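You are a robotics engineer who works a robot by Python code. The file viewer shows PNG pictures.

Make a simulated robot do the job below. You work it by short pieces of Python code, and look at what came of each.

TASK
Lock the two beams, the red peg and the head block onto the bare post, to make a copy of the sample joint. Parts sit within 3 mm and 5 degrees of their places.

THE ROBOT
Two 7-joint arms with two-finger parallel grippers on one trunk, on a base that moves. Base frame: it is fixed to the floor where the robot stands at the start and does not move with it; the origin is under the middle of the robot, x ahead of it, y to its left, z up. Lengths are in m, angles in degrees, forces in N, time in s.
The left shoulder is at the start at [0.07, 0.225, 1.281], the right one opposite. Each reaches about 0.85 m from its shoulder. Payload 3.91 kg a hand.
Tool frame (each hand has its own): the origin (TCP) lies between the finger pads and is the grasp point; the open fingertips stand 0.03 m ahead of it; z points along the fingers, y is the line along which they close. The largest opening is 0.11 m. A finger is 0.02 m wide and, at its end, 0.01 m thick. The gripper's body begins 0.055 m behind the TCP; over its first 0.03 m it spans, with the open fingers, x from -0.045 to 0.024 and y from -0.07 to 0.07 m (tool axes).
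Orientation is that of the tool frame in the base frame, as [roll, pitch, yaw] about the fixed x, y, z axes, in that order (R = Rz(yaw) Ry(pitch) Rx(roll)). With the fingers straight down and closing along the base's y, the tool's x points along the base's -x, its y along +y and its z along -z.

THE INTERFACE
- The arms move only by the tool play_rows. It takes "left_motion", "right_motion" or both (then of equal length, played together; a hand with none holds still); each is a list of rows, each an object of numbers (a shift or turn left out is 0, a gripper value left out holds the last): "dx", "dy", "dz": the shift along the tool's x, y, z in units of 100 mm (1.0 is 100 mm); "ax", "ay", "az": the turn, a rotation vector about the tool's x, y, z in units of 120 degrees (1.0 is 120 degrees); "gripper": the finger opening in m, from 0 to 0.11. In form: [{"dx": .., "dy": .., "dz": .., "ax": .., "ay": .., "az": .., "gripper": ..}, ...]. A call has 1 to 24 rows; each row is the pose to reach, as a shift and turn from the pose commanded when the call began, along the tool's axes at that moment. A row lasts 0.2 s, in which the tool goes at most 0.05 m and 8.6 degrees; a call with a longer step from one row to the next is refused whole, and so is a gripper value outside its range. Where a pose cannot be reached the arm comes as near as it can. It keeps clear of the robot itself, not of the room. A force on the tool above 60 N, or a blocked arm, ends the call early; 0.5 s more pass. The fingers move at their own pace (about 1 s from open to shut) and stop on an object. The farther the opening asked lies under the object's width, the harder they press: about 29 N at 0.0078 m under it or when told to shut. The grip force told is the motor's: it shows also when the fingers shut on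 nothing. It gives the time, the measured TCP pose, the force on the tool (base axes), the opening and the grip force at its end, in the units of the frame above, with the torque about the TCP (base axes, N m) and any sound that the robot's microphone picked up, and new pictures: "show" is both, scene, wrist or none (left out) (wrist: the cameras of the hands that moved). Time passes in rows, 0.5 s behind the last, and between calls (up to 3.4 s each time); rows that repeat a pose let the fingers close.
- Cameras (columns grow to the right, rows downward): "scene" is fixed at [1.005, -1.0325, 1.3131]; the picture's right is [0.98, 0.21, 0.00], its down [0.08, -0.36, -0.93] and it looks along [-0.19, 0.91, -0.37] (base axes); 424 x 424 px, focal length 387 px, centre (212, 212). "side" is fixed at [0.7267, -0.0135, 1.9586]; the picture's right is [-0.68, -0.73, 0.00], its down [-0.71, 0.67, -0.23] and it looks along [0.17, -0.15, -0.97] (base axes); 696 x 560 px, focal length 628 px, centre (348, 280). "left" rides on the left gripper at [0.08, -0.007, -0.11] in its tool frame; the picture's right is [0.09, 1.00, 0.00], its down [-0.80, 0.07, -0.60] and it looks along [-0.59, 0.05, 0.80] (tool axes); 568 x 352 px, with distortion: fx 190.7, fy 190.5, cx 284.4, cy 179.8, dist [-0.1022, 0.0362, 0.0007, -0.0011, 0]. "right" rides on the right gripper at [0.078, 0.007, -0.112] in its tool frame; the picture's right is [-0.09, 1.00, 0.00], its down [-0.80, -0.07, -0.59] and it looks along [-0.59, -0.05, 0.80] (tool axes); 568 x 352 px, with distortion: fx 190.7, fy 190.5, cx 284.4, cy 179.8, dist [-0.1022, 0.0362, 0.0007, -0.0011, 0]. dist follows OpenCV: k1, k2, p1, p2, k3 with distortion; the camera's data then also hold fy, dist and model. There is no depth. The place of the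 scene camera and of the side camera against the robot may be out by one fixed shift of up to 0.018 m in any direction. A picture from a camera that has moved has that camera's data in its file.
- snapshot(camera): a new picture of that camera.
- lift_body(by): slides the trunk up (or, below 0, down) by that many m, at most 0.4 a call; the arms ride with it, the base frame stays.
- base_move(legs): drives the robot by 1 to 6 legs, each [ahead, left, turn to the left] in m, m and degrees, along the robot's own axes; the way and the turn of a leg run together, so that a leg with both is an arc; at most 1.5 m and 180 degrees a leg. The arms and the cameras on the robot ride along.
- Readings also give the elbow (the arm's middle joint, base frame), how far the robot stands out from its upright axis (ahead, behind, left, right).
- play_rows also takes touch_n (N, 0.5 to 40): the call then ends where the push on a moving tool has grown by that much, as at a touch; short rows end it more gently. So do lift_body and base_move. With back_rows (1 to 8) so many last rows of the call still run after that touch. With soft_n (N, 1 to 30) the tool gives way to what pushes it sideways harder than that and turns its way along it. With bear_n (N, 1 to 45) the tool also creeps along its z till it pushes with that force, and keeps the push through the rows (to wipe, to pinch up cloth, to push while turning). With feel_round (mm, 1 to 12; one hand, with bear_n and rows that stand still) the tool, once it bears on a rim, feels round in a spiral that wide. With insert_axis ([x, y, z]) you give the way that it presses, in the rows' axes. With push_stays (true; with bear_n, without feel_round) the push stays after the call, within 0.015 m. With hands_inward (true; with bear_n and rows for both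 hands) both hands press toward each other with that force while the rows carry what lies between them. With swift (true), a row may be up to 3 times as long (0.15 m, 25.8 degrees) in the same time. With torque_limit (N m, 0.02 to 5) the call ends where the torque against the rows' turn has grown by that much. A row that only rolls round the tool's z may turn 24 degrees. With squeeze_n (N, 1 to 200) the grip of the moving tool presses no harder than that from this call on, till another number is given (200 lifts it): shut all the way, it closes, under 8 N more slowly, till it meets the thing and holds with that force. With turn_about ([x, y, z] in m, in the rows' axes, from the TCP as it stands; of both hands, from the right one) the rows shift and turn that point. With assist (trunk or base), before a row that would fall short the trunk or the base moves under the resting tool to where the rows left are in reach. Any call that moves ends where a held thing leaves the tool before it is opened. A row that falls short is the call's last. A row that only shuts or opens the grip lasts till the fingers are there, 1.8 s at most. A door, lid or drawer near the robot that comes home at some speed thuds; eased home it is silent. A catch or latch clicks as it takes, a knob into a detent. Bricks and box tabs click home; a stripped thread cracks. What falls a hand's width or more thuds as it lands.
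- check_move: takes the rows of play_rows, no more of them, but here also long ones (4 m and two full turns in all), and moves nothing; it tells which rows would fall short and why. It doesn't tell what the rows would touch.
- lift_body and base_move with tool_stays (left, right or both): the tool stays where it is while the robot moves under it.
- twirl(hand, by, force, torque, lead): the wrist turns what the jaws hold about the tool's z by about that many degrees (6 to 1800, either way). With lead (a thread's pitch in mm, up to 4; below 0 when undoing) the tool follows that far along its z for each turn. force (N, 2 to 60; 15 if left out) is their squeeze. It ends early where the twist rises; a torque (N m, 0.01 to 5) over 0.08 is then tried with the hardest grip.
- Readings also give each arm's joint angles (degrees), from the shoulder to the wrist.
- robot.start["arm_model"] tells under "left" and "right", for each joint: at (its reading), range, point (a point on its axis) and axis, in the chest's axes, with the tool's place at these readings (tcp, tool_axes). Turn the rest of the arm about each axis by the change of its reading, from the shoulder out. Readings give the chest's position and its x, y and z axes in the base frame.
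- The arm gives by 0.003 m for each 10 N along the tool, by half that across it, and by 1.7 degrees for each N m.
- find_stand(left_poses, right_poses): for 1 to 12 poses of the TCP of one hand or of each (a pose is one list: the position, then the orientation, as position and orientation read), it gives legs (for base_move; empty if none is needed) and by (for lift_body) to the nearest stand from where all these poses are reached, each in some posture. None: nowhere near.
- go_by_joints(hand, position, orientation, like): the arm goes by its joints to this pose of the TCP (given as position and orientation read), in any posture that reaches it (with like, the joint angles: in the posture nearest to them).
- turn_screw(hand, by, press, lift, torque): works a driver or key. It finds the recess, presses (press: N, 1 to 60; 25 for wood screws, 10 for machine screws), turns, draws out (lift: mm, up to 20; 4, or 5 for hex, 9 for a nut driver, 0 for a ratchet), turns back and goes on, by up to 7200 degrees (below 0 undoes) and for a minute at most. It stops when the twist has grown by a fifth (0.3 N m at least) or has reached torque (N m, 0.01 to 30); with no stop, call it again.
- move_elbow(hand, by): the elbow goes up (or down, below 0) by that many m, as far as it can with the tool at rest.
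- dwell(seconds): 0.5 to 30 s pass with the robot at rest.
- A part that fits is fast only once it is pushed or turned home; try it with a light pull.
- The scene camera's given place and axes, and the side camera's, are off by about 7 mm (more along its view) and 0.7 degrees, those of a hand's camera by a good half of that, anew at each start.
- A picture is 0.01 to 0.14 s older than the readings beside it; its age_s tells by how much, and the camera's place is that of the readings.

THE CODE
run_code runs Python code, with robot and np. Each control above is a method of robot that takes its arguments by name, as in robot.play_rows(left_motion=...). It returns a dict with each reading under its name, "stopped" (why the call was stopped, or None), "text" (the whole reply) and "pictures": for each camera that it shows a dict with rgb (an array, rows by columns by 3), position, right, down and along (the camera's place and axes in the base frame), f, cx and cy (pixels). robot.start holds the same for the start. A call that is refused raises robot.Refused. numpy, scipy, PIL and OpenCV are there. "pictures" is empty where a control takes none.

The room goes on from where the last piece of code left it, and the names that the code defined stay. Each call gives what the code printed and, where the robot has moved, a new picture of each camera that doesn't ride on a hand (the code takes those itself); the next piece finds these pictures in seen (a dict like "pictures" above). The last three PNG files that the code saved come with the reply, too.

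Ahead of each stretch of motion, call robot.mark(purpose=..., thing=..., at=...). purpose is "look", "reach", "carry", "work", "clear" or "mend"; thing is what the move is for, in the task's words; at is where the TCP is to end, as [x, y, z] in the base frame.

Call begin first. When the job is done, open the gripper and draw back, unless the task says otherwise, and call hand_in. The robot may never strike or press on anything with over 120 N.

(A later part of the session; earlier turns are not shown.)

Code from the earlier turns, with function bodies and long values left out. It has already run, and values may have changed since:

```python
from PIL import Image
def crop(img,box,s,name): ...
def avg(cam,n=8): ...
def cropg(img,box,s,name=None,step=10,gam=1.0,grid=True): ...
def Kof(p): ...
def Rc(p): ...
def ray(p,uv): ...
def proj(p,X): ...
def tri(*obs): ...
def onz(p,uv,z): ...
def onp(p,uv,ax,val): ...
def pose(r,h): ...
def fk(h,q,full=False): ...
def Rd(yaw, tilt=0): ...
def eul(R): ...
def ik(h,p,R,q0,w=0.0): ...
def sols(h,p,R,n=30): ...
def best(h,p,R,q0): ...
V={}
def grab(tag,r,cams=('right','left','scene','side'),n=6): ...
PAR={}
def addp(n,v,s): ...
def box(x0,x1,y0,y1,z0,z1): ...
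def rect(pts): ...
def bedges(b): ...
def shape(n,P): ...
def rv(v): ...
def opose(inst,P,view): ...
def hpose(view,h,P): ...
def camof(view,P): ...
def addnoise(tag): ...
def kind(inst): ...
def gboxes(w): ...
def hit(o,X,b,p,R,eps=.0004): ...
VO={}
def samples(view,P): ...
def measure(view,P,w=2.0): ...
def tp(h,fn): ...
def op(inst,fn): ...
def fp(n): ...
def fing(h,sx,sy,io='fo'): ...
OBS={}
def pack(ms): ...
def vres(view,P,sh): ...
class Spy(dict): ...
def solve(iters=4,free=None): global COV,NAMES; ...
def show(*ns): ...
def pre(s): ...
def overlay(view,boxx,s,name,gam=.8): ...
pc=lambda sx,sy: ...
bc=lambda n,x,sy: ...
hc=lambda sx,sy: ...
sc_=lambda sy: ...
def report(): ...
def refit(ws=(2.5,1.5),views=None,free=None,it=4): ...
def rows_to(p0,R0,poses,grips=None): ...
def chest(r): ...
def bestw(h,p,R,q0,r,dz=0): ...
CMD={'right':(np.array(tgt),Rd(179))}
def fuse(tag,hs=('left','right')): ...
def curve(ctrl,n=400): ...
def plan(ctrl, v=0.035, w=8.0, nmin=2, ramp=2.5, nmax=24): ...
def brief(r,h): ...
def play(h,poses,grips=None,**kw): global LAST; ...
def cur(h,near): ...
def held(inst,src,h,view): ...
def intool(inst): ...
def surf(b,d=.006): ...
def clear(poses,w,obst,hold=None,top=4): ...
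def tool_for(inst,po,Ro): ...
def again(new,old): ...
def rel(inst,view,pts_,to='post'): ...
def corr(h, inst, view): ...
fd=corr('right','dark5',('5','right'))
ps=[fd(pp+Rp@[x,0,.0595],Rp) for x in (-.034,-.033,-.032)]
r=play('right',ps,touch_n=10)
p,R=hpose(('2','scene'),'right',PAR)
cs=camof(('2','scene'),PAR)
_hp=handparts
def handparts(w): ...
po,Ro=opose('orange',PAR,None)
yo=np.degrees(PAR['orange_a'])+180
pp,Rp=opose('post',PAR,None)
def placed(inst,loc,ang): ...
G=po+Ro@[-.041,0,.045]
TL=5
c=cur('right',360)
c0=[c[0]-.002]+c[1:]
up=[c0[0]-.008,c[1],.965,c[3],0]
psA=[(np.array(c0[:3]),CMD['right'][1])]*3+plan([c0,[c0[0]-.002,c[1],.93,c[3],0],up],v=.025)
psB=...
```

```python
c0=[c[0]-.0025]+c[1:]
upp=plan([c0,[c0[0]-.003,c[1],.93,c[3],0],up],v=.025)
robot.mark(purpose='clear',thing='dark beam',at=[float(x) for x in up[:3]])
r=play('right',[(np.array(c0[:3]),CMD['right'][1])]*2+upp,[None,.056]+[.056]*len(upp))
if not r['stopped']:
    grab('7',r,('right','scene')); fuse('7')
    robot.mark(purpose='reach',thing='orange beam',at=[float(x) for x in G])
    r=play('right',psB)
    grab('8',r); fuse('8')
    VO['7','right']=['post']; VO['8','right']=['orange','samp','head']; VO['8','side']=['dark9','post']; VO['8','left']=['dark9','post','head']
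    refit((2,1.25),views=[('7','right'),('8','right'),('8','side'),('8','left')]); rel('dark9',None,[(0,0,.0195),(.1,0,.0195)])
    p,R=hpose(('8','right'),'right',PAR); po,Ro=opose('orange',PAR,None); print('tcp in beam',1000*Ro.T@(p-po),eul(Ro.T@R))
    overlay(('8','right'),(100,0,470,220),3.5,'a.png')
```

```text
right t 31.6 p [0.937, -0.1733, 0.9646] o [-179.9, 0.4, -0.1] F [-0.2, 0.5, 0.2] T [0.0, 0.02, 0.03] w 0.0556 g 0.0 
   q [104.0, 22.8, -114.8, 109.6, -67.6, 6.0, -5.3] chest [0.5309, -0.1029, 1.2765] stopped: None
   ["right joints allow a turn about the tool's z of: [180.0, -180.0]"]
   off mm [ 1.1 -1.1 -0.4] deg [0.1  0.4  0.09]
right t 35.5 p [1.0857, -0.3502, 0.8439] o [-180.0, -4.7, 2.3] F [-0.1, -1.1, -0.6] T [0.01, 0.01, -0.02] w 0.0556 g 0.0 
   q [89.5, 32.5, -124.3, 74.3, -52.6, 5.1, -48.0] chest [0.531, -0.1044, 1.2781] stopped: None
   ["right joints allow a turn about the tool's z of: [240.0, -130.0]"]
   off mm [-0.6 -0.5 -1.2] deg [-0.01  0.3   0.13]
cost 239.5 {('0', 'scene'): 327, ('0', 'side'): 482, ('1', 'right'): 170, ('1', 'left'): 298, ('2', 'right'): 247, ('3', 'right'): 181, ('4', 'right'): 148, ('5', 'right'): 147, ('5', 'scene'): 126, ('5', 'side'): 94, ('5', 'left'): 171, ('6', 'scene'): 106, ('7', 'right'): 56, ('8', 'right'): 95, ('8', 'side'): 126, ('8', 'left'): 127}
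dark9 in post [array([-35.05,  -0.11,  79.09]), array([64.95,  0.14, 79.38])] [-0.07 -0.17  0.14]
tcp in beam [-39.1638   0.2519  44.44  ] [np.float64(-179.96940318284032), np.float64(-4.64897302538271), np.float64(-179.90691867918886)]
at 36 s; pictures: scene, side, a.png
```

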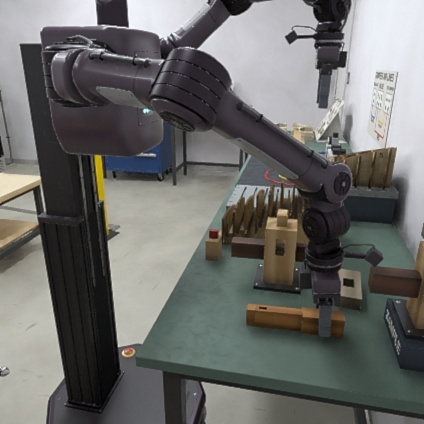

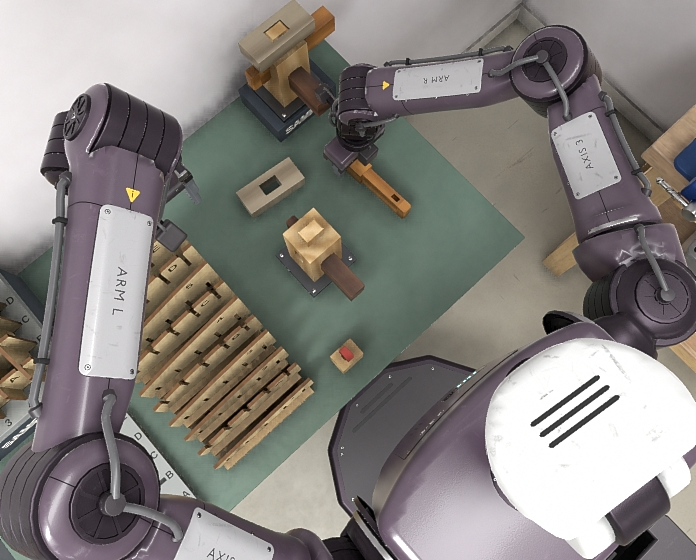

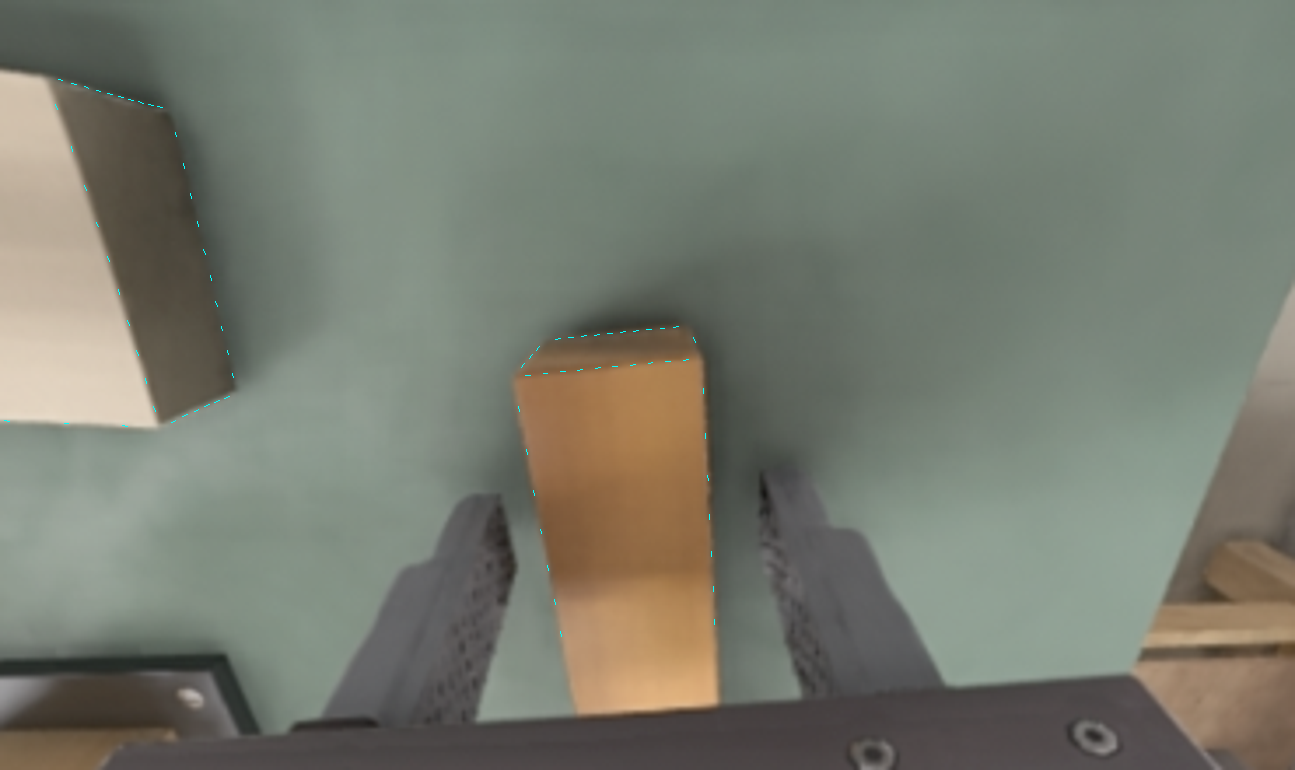

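```python
r=play('right',[CMD['right']],0.0)
grab('9',r,('right','scene','side')); fuse('9')
held('orange1','orange','right',('9','right')); VO['9','right']=['orange1','head','samp']; VO['9','scene']=['orange1']
refit((2,1.25),views=[('9','right'),('9','scene')]); show(*pre('orange1'))
pp,Rp=opose('post',PAR,None); Rpo=Rp@rv([0,0,np.pi/2])
pt,Rt=tool_for('orange1',pp+Rp@[0,-.035-.122,.085],Rpo); e=eul(Rt); print(pt,e)
HOME_O=tool_for('orange1',pp+Rp@[0,-.035,.085],Rpo)[0]
c=cur('right',360); yo2=270+np.degrees(PAR['post_a'])
ps=plan([c,[c[0]-.003,c[1]-.001,.885,c[3],TL],[1.055,-.375,.925,c[3]-30,TL],[1.0,-.385,pt[2],yo2+15,TL],[*pt,yo2,TL]],v=.022,w=7.5)
print(len(ps)); clear(ps,.032,['post','dark9','samp','head'],'orange1')
if .029<r['right_grip_width']<.034:
    robot.mark(purpose='carry',thing='orange beam',at=[float(x) for x in HOME_O])
    r=play('right',ps)
    grab('10',r); fuse('10'); again('orange2','orange1')
    for cc in('right','scene','side','left'): VO['10',cc]=['orange2','post','dark9']
    overlay(('10','scene'),(225,190,345,310),9,'a.png',.6);overlay(('10','side'),(280,130,430,300),6,'b.png',.7);overlay(('10','left'),(60,0,260,110),6,'c.png',.7)
```

```text
right t 36.7 p [1.0858, -0.3505, 0.8439] o [-179.8, -4.8, 2.2] F [-0.9, 0.3, 0.2] T [0.03, -0.08, -0.01] w 0.0314 g 29.1 
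   q [89.5, 32.7, -124.2, 74.5, -52.4, 4.9, -48.0] chest [0.5309, -0.1044, 1.2781] stopped: None
   ["right joints allow a turn about the tool's z of: [240.0, -130.0]"]
   off mm [-0.5 -0.8 -1.2] deg [0.19 0.21 0.04]
cost 251.8 {('0', 'scene'): 327, ('0', 'side'): 482, ('1', 'right'): 170, ('1', 'left'): 298, ('2', 'right'): 247, ('3', 'right'): 181, ('4', 'right'): 148, ('5', 'right'): 147, ('5', 'scene'): 126, ('5', 'side'): 94, ('5', 'left'): 171, ('6', 'scene'): 106, ('7', 'right'): 56, ('8', 'right'): 95, ('8', 'side'): 126, ('8', 'left'): 127, ('9', 'right'): 85, ('9', 'scene'): 50}
orange1_t0=0.59(0.36)  orange1_r0=0.12(0.49)  orange1_t1=0.40(0.52)  orange1_r1=0.11(0.27)  orange1_t2=-0.04(0.62)  orange1_r2=0.03(0.36)
[ 0.9902 -0.3678  0.9296] [np.float64(-179.94353054924002), np.float64(-4.781148623363737), np.float64(-90.70765006623806)]
16
clear: [(('held', 'post'), 12.0, 15), (('cam', 'samp'), 17.6, 0), (('arm', 'samp'), 27.8, 0), (('held', 'dark9'), 37.0, 15)]
right t 40.2 p [0.9915, -0.367, 0.9308] o [-180.0, -5.2, -90.7] F [-0.5, -0.1, -0.6] T [-0.02, -0.04, 0.01] w 0.0314 g 29.1 
   q [96.0, 47.9, -113.7, 100.6, -74.3, -2.9, 52.0] chest [0.5307, -0.1046, 1.278] stopped: None
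   ["right joints allow a turn about the tool's z of: [120.0, -230.0]"]
   off mm [1.3 0.8 1.2] deg [-0.2  0.   0.1]
at 40 s; pictures: scene, side, a.png, b.png, c.png
```

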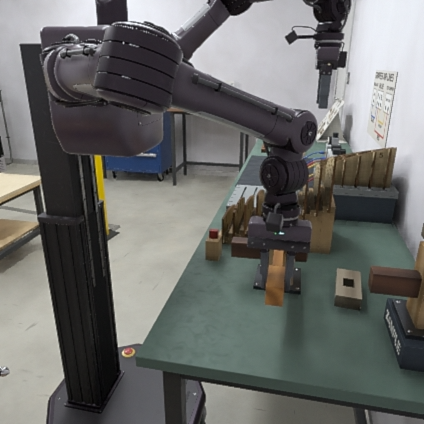

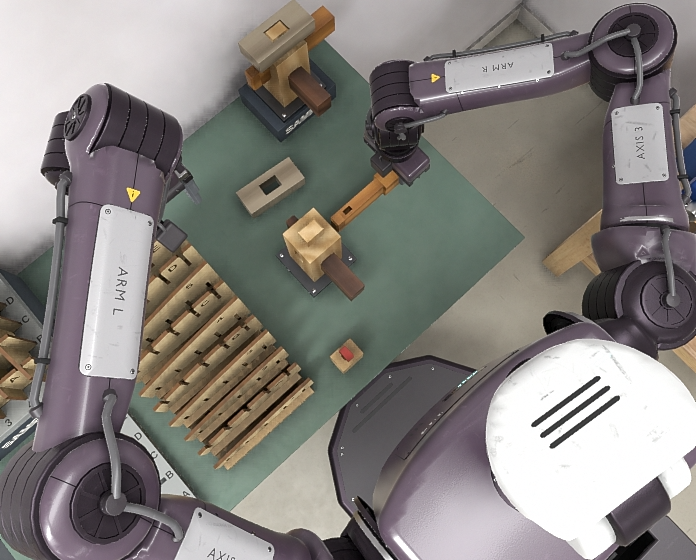

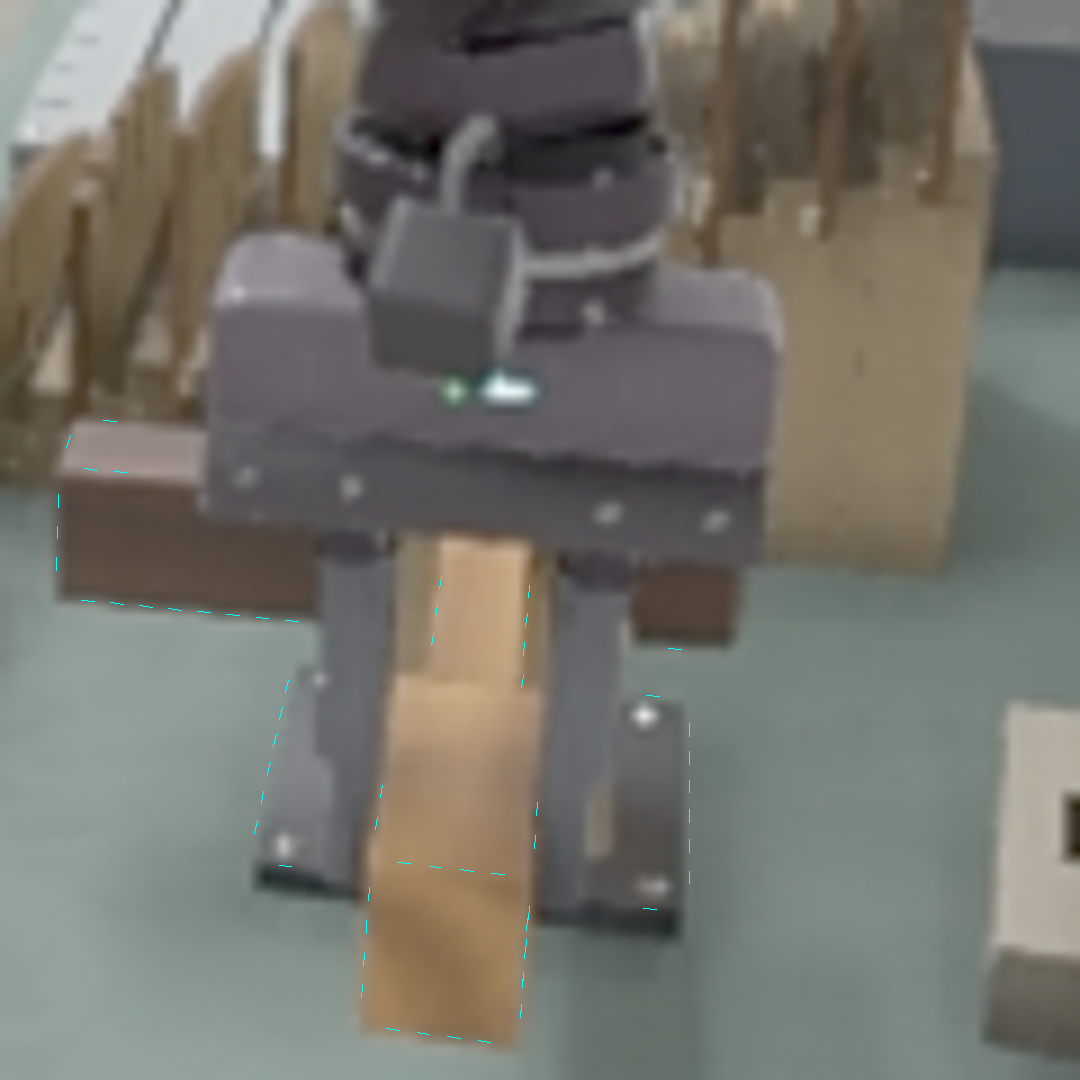

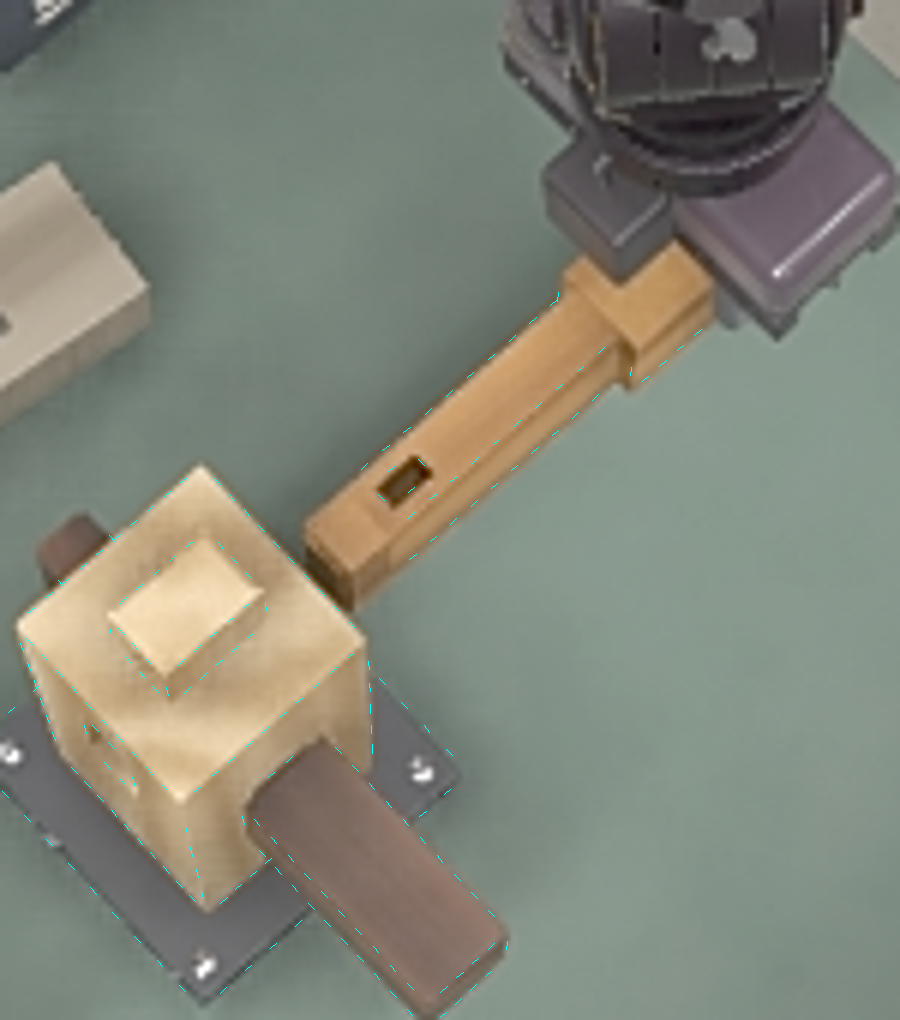

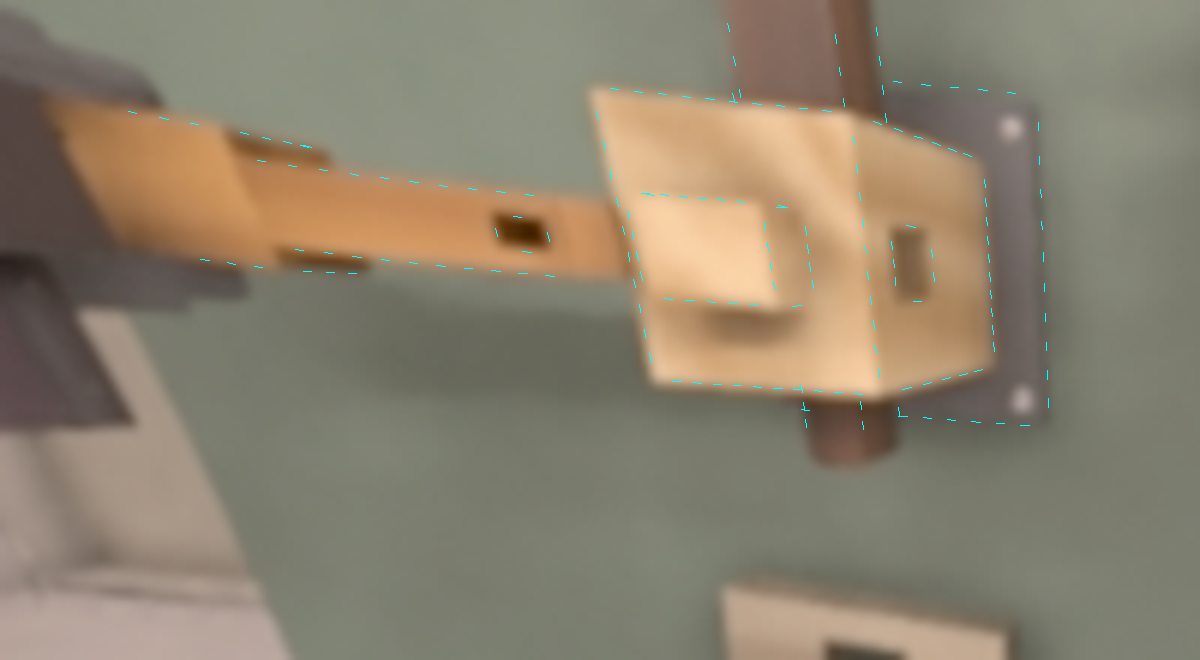

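```python
def refit(ws=(2.5,1.5),views=None,free=None,it=4):
    for w in ws:
        for v in (views or VO): OBS[v]=pack(measure(v,PAR,w))
        c=solve(it,free)
    print('cost',round(c,1))
refit((2,1.25),views=[k for k in VO if k[0]=='10']); show(*pre('orange2'),*pre('post'),'my0','my1','zt','bh')
rel('orange2',('10','right'),[(0,0,.0195),(.11,0,.0195)])
cropg(V['6','right']['rgb'],(410,30,568,150),7,'a.png',gam=.8,grid=False)
overlay(('10','right'),(100,0,470,220),3,'b.png')
```

```text
cost 281.3
orange2_t0=-0.13(0.34)  orange2_r0=-0.06(0.49)  orange2_t1=0.35(0.42)  orange2_r1=-0.46(0.38)  orange2_t2=0.29(0.68)  orange2_r2=-0.21(0.21)  post_x=993.06(0.25)  post_y=-171.73(0.27)  post_a=-0.80(0.13)  my0=84.23(0.58)  my1=125.03(0.48)  zt=800.10(0.52)  bh=39.00(0.18)
orange2 in post [array([  -0.38, -156.87,  104.55]), array([ -0.88, -46.88, 104.65])] [ 0.16 -0.05 90.26]
at 40 s; pictures: a.png, b.png
```

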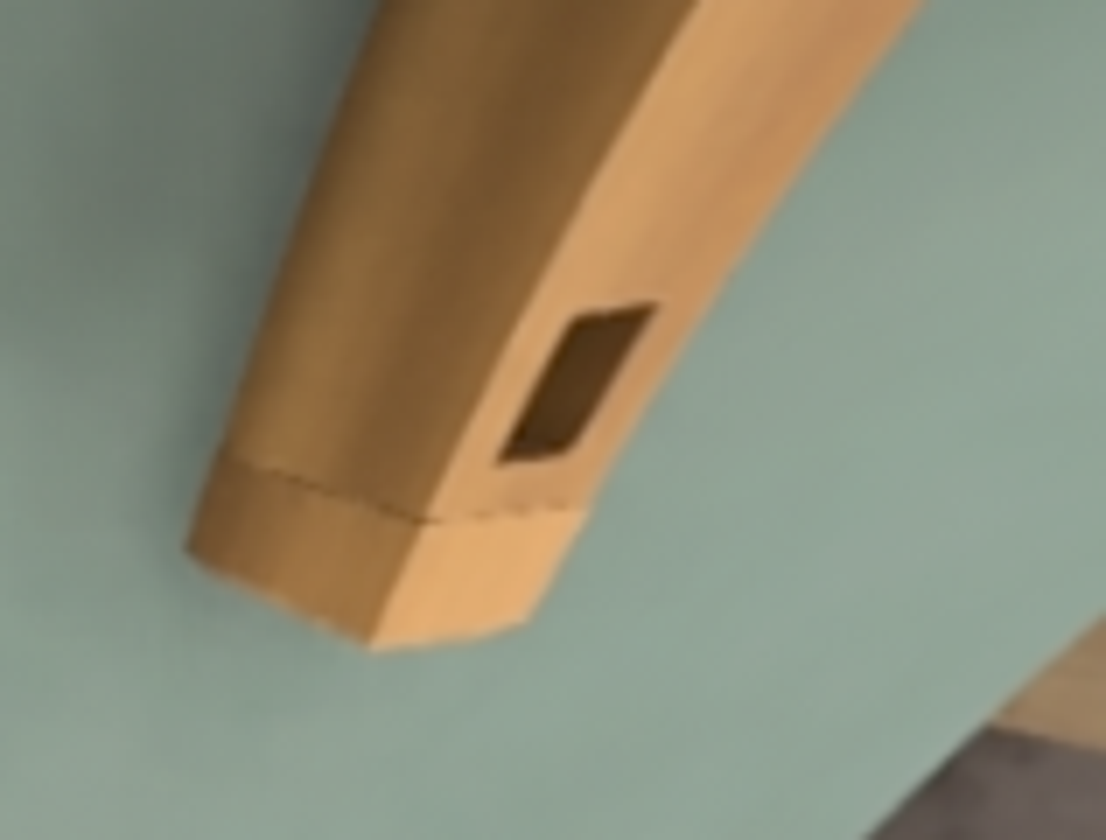

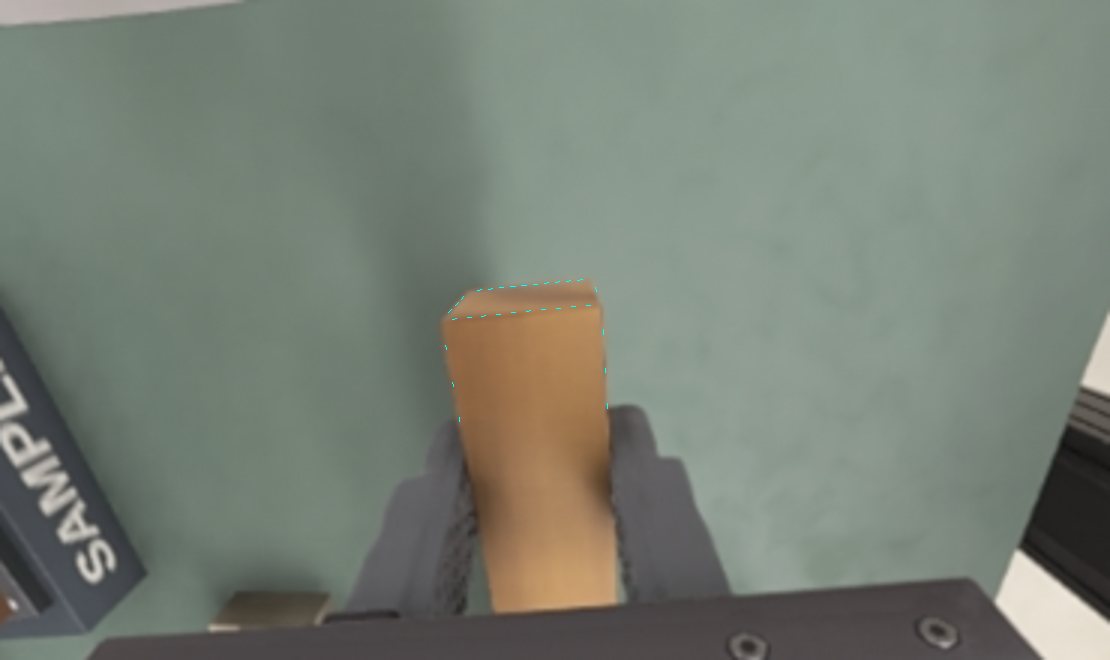

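```python
pp,Rp=opose('post',PAR,None); Rpo=Rp@rv([0,0,np.pi/2])
fo=corr('right','orange2',('10','right'))
ys=np.r_[-.155,-.151,np.linspace(-.146,-.037,19),-.0345,-.033,-.032]
ps=[fo(pp+Rp@[0,y,.0852],Rpo) for y in ys]
robot.mark(purpose='work',thing='orange beam',at=[float(x) for x in ps[-3][0]])
r=play('right',ps,touch_n=10)
grab('11',r); fuse('11'); again('orange3','orange2')
for cc in('right','scene','side','left'): VO['11',cc]=['orange3','post','dark9']
overlay(('11','right'),(100,0,470,220),3,'a.png');overlay(('11','side'),(255,160,385,310),7,'b.png',.8);overlay(('11','left'),(110,0,270,100),7,'c.png',.8)
```

```text
right t 42.0 p [0.9911, -0.3489, 0.9298] o [179.7, -5.4, -91.1] F [0.6, 0.6, -0.8] T [-0.07, 0.03, -0.03] w 0.0314 g 28.9 
   q [95.1, 45.6, -112.5, 100.6, -75.0, -3.0, 54.7] chest [0.5305, -0.1038, 1.2772] stopped: stopped in row 6 (right hand): the force on the tool changed by as much as was asked; the commanded pose now lies on the row's line, as far along as the tool got
   ["right joints allow a turn about the tool's z of: [120.0, -230.0]", "stopped in row 6 (right hand): the force on the tool changed by as much as was asked; the commanded pose now lies on the row's line, as far along as the tool got"]
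   off mm [  -1. -106.   -0.] deg [-0.34  0.47 -0.07]
at 42 s; pictures: scene, side, a.png, b.png, c.png
```

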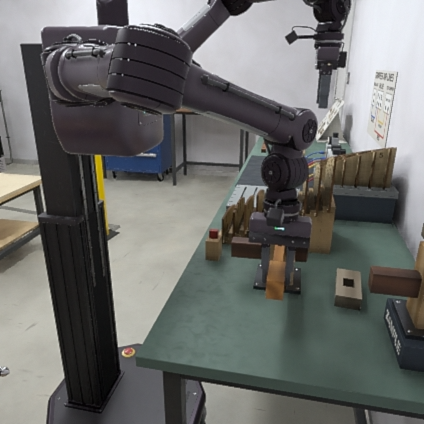

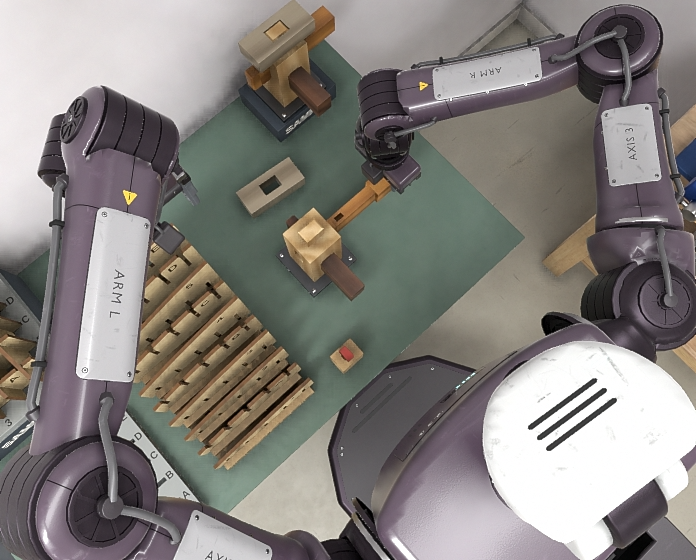

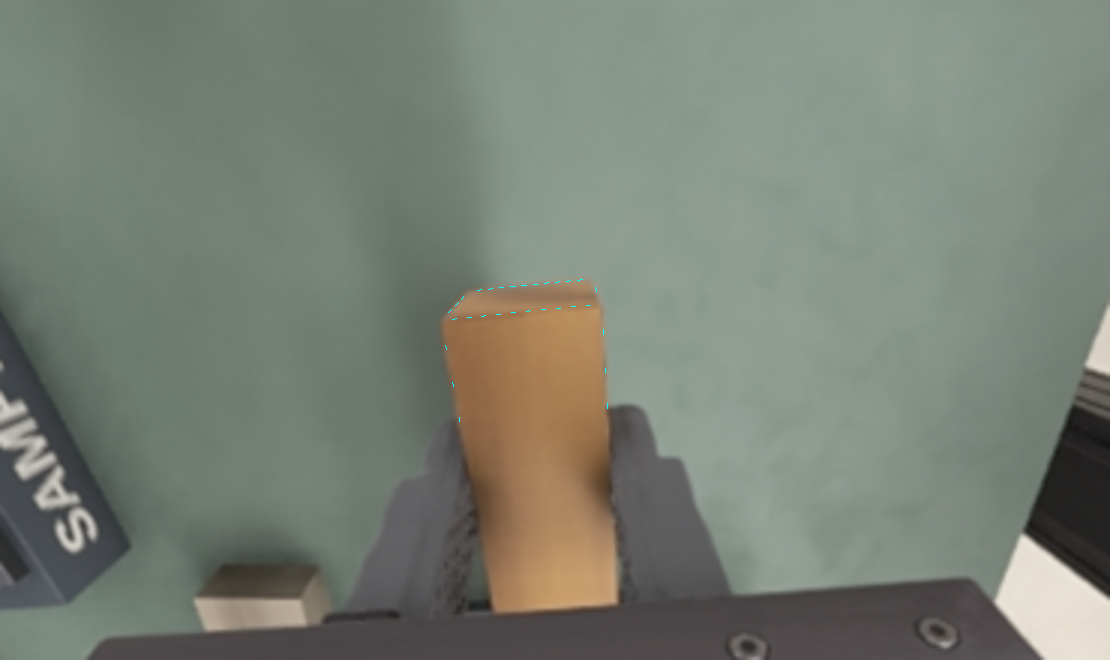

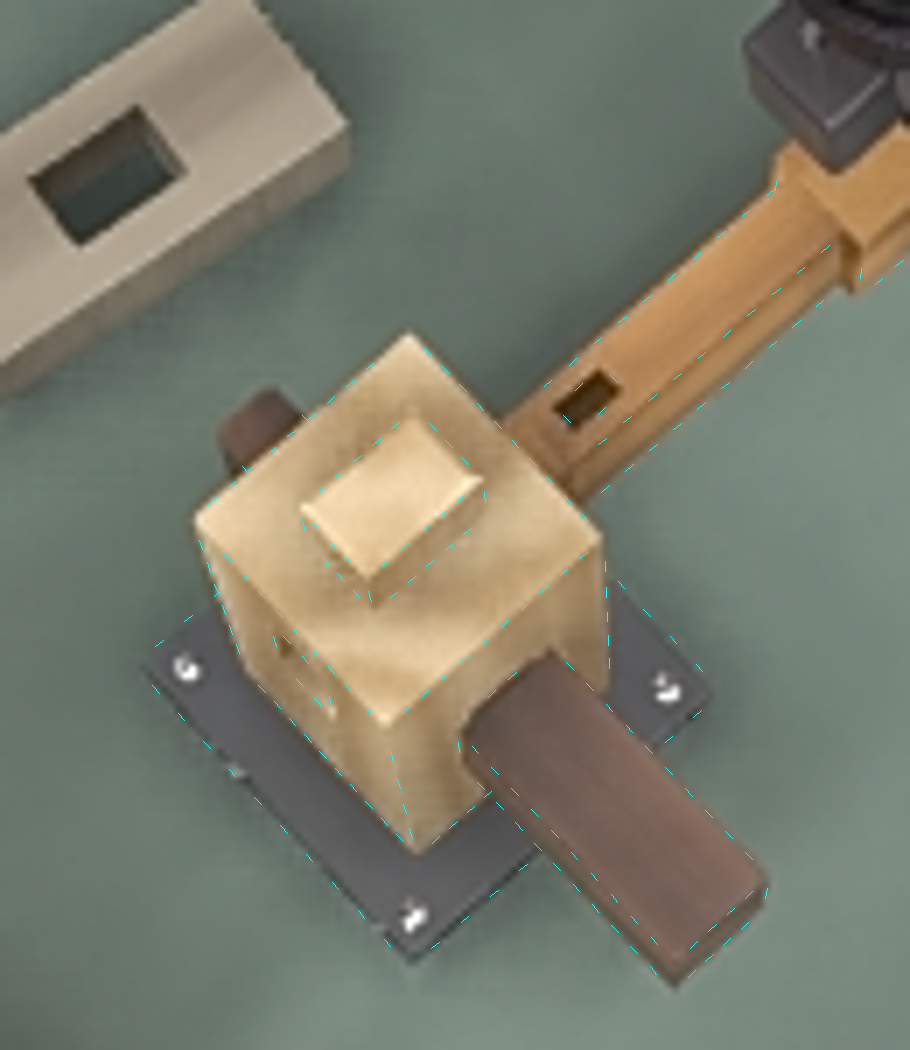

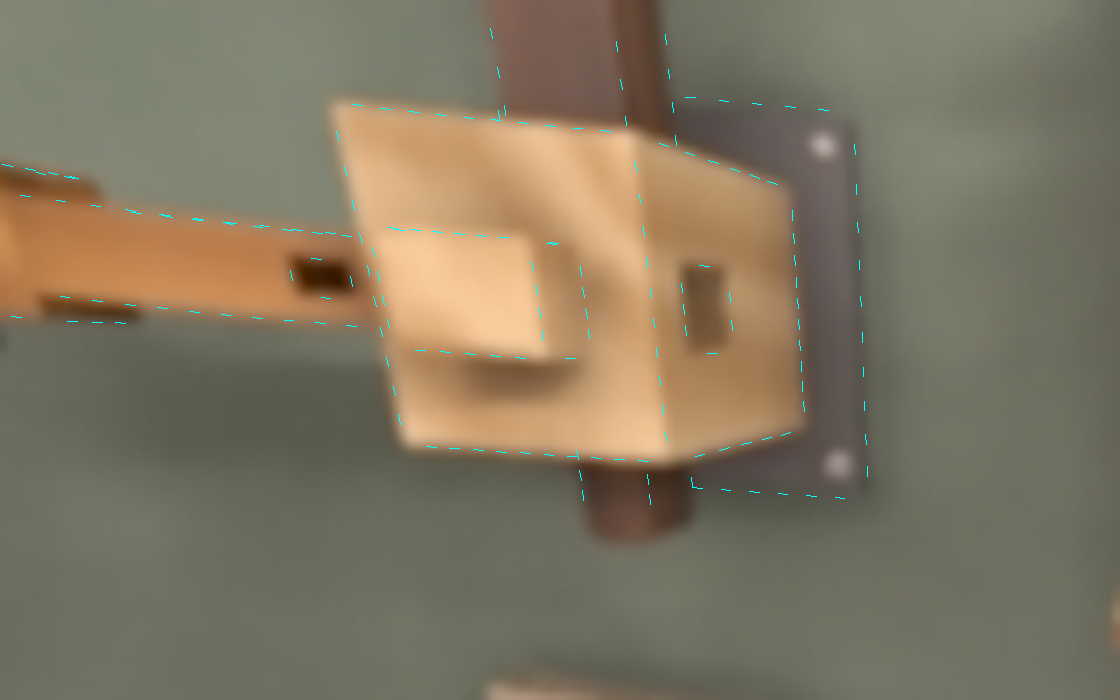

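```python
refit((2,1.25),views=[k for k in VO if k[0]=='11']); show(*pre('orange3'),*pre('post'),'my0','my1','zt','bh')
rel('orange3',('11','right'),[(0,0,.0195),(.11,0,.0195)])
rel('orange2',('11','right'),[(0,0,.0195),(.11,0,.0195)])
rel('orange1',('11','right'),[(0,0,.0195),(.11,0,.0195)])
rel('orange1',('10','right'),[(0,0,.0195),(.11,0,.0195)])
print(eul(ps[0][1]),ps[3][0],ps[4][0])
ims=[np.array(cropg(V[t,'right']['rgb'],(230,85,320,210),5,grid=False)) for t in('9','10','11')]
Image.fromarray(np.hstack(ims)).save('a.png')
# sample's orange beam height
print((PAR['my0']+PAR['my1'])/2,(PAR['mx0']+PAR['mx1'])/2); rel('dark9',None,[(0,0,.0195),(.1,0,.0195)])
```

```text
cost 310.5
orange3_t0=-0.08(0.34)  orange3_r0=-0.06(0.47)  orange3_t1=-0.18(0.41)  orange3_r1=0.12(0.44)  orange3_t2=-0.35(0.67)  orange3_r2=0.06(0.22)  post_x=993.02(0.24)  post_y=-171.74(0.26)  post_a=-0.80(0.12)  my0=84.29(0.58)  my1=125.05(0.48)  zt=800.01(0.50)  bh=39.00(0.18)
orange3 in post [array([  -0.38, -138.03,  104.93]), array([  0.  , -28.03, 104.65])] [ 0.38  0.15 89.8 ]
orange2 in post [array([  -0.62, -138.16,  104.57]), array([ -0.37, -28.16, 104.54])] [ 0.37  0.01 89.87]
orange1 in post [array([  -0.28, -138.12,  104.89]), array([  0.38, -28.12, 103.94])] [ 0.25  0.5  89.65]
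orange1 in post [array([  -0.04, -156.85,  104.93]), array([ -0.15, -46.86, 104.14])] [ 0.08  0.41 90.06]
[np.float64(-179.83862553340919), np.float64(-5.053806276614892), np.float64(-91.07539056334292)] [ 0.9906 -0.3509  0.9298] [ 0.9907 -0.3448  0.9298]
0.1046743437313015 0.07922376471529072
dark9 in post [array([-35.03,  -0.11,  79.03]), array([64.96,  0.37, 80.13])] [ 0.08 -0.63  0.28]
at 42 s; pictures: a.png
```

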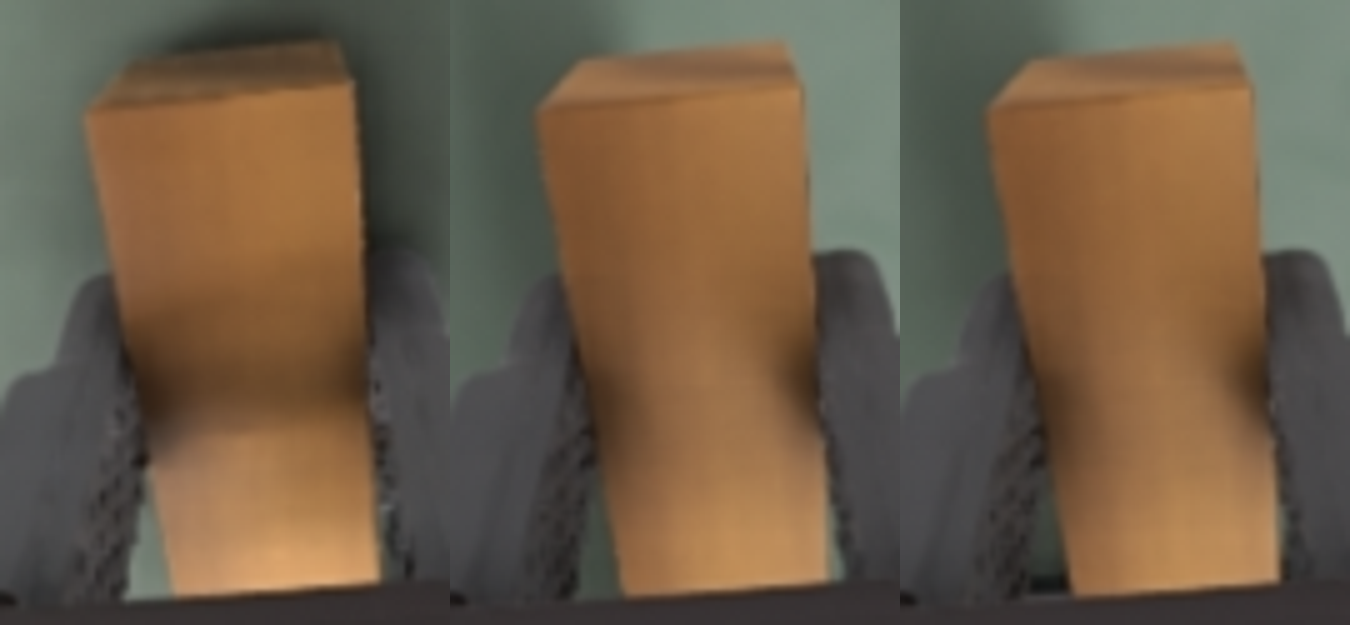

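```python
def online(h,ps,r):
    a,b=ps[0][0],ps[-1][0]; u=(b-a)/np.linalg.norm(b-a); p=pose(r,h)[0]
    CMD[h]=(a+u*((p-a)@u),ps[-1][1])
online('right',ps,r)
y0=-.155+(CMD['right'][0]-ps[0][0])@Rp[:,1]; print(y0)
ys=np.r_[y0+.002,np.linspace(y0+.006,-.037,20),-.0345,-.033,-.032]
ps=[fo(pp+Rp@[0.0002,y,.0853],Rpo) for y in ys]
r=play('right',ps,touch_n=15)
if r['stopped']: online('right',ps,r)
grab('12',r); fuse('12'); again('orange4','orange3')
for cc in('right','scene','side','left'): VO['12',cc]=['orange4','post','dark9']
overlay(('12','right'),(100,0,470,220),3,'a.png');overlay(('12','side'),(255,160,385,310),7,'b.png',.8);overlay(('12','left'),(110,0,270,100),7,'c.png',.8)
```

```text
-0.137969236939878
right t 47.5 p [0.9911, -0.2448, 0.9307] o [-179.8, -5.1, -91.0] F [-0.2, -0.4, -1.5] T [-0.06, -0.01, 0.03] w 0.0315 g 29.3 
   q [97.4, 28.0, -115.3, 98.1, -72.2, 1.2, 69.5] chest [0.5294, -0.1029, 1.2771] stopped: None
   ["right joints allow a turn about the tool's z of: [100.0, -250.0]"]
   off mm [-1.2 -1.9  0.8] deg [-0.05 -0.04  0.08]
at 47 s; pictures: scene, side, a.png, b.png, c.png
```

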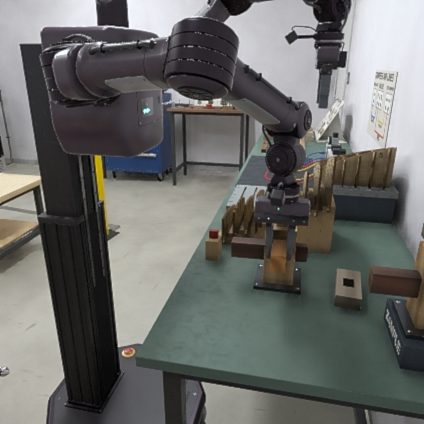

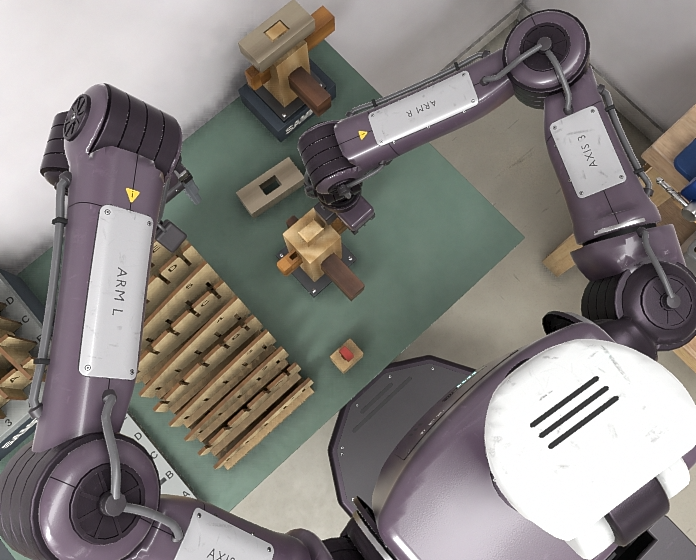

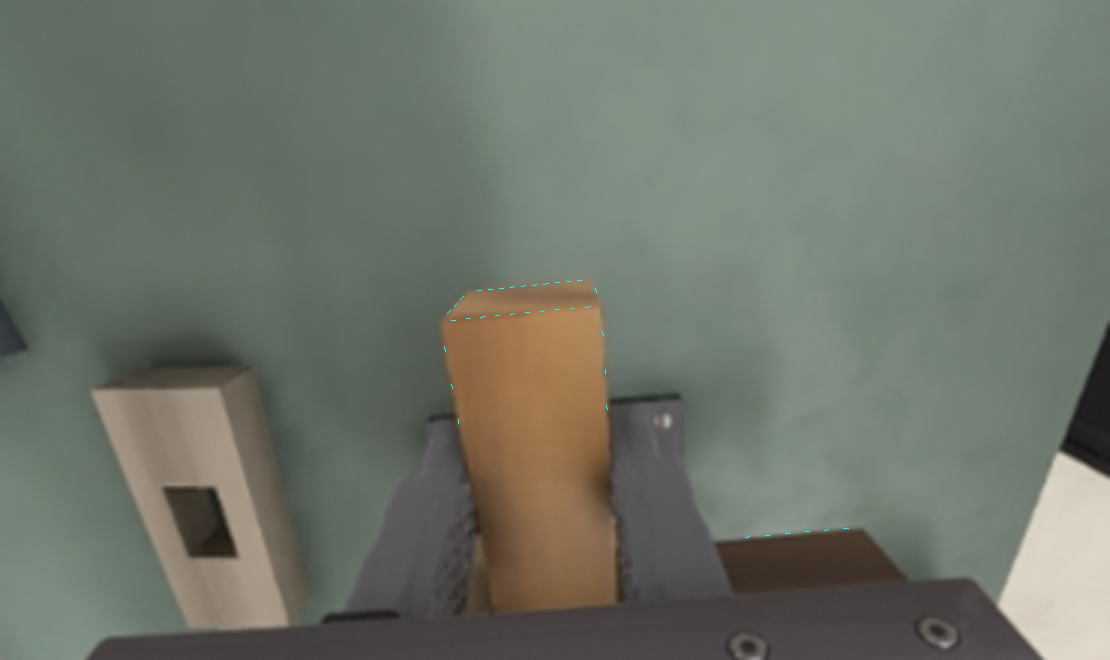

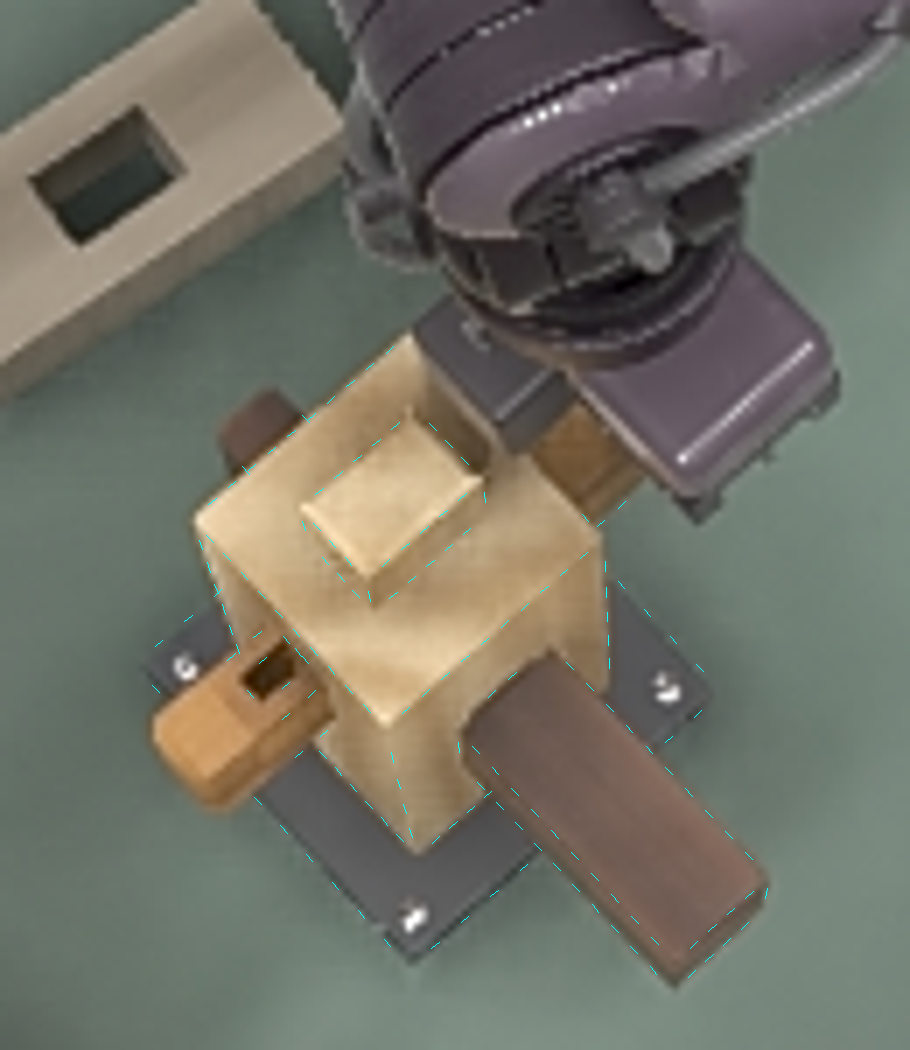

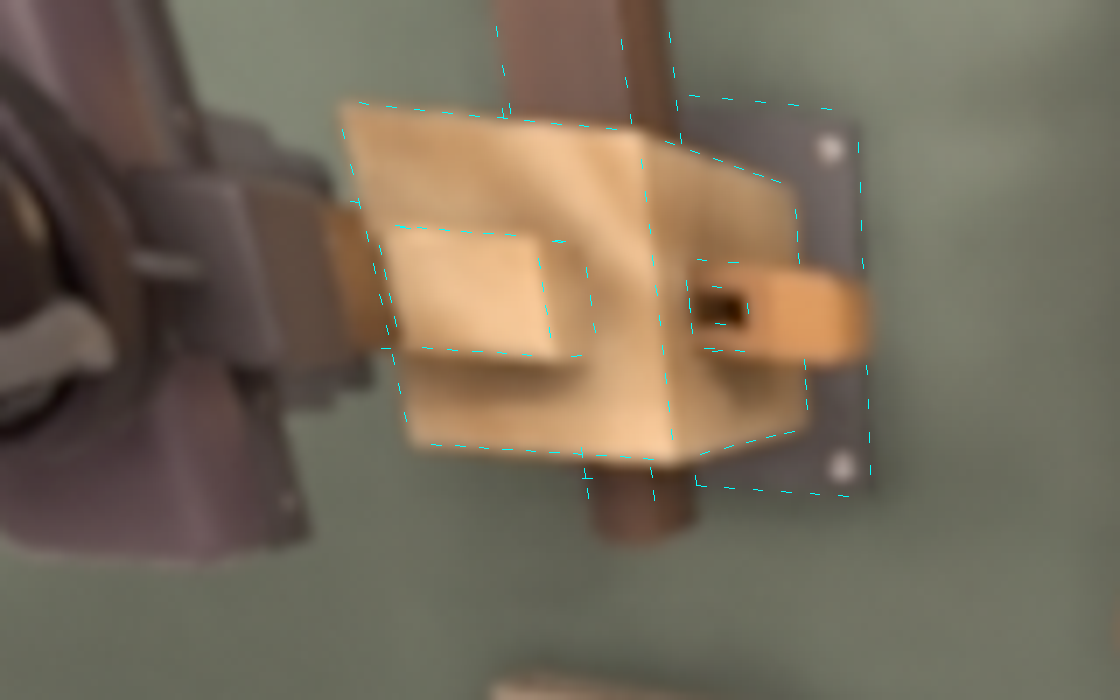

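```python
VO['12','right']+=['head']
refit((2,1.25),views=[k for k in VO if k[0]=='12']); show(*pre('orange4'),*pre('n12'),*pre('post'),'h0','h1','hw')
rel('orange4',('12','right'),[(0,0,.0195),(.11,0,.0195)])
print(r['text'])
```

```text
cost 343.2
orange4_t0=0.03(0.37)  orange4_r0=0.03(0.62)  orange4_t1=-0.16(0.46)  orange4_r1=0.02(0.45)  orange4_t2=-0.07(0.76)  orange4_r2=0.08(0.24)  n12leftt0=-0.21(0.45)  n12leftr0=-0.22(1.37)  n12leftt1=-0.19(0.48)  n12leftr1=0.30(1.42)  n12leftt2=-0.14(0.56)  n12leftr2=-0.21(1.62)  n12rightt0=0.30(0.38)  n12rightr0=-0.45(1.70)  n12rightt1=-0.57(0.36)  n12rightr1=0.01(1.50)  n12rightt2=0.03(0.45)  n12rightr2=-0.94(1.44)  post_x=993.05(0.23)  post_y=-171.61(0.25)  post_a=-0.81(0.12)  h0=69.66(0.66)  h1=85.13(0.54)  hw=4.19(0.26)
orange4 in post [array([ -0.54, -35.34, 105.29]), array([  0.01,  74.66, 105.35])] [-0.1  -0.03 89.72]
time: 47.5
left_position: [1.0673, 0.0054, 1.2319]
left_orientation: [179.9, -0.1, 179.5]
left_ft_force: [0.1, -0.4, -0.9]
left_ft_torque: [-0.04, 0.0, 0.0]
left_grip_width: 0.1101
left_grasp_force: 0.1
left_joint angles: [135.2, 13.4, -123.4, 75.4, -84.2, 46.8, 141.0]
left_elbow: [0.814, 0.1708, 1.4785]
right_position: [0.9911, -0.2448, 0.9307]
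right_orientation: [-179.8, -5.1, -91.0]
right_ft_force: [-0.2, -0.4, -1.5]
right_ft_torque: [-0.06, -0.01, 0.03]
right_grip_width: 0.0315
right_grasp_force: 29.3
right_joint angles: [97.4, 28.0, -115.3, 98.1, -72.2, 1.2, 69.5]
right_elbow: [0.8651, -0.4547, 1.3045]
right joints allow a turn about the tool's z of: [100.0, -250.0]
trunk travel left (down, up): [-0.773, 0.167]
robot x, y, heading: [0.5273, -0.1018, -0.5]
stands out: [0.593, 0.265, 0.358, 0.425]
chest position: [0.5294, -0.1029, 1.2771]
chest axes: [[0.9999, -0.0109, -0.0048], [0.0109, 0.9999, 0.0004], [0.0048, -0.0004, 1.0]]
at 47 s; pictures: none, as the robot has not moved
```

```python
ps=[fo(pp+Rp@[0.0004,y,.0850],Rpo) for y in (-.0307,-.0294,-.028)]
r=play('right',ps,touch_n=10)
if r['stopped']: online('right',ps,r)
```

```text
right t 48.4 p [0.9913, -0.2447, 0.9303] o [-179.7, -5.3, -90.9] F [-1.0, -5.7, 0.3] T [-0.1, 0.03, 0.09] w 0.0315 g 29.1 
   q [97.2, 27.7, -115.2, 97.7, -72.3, 1.3, 69.4] chest [0.5298, -0.1044, 1.2777] stopped: None
   ["right joints allow a turn about the tool's z of: [100.0, -250.0]"]
   off mm [-1.2 -5.8  0.7] deg [-0.25 -0.13  0.19]
at 48 s; pictures: scene, side
```

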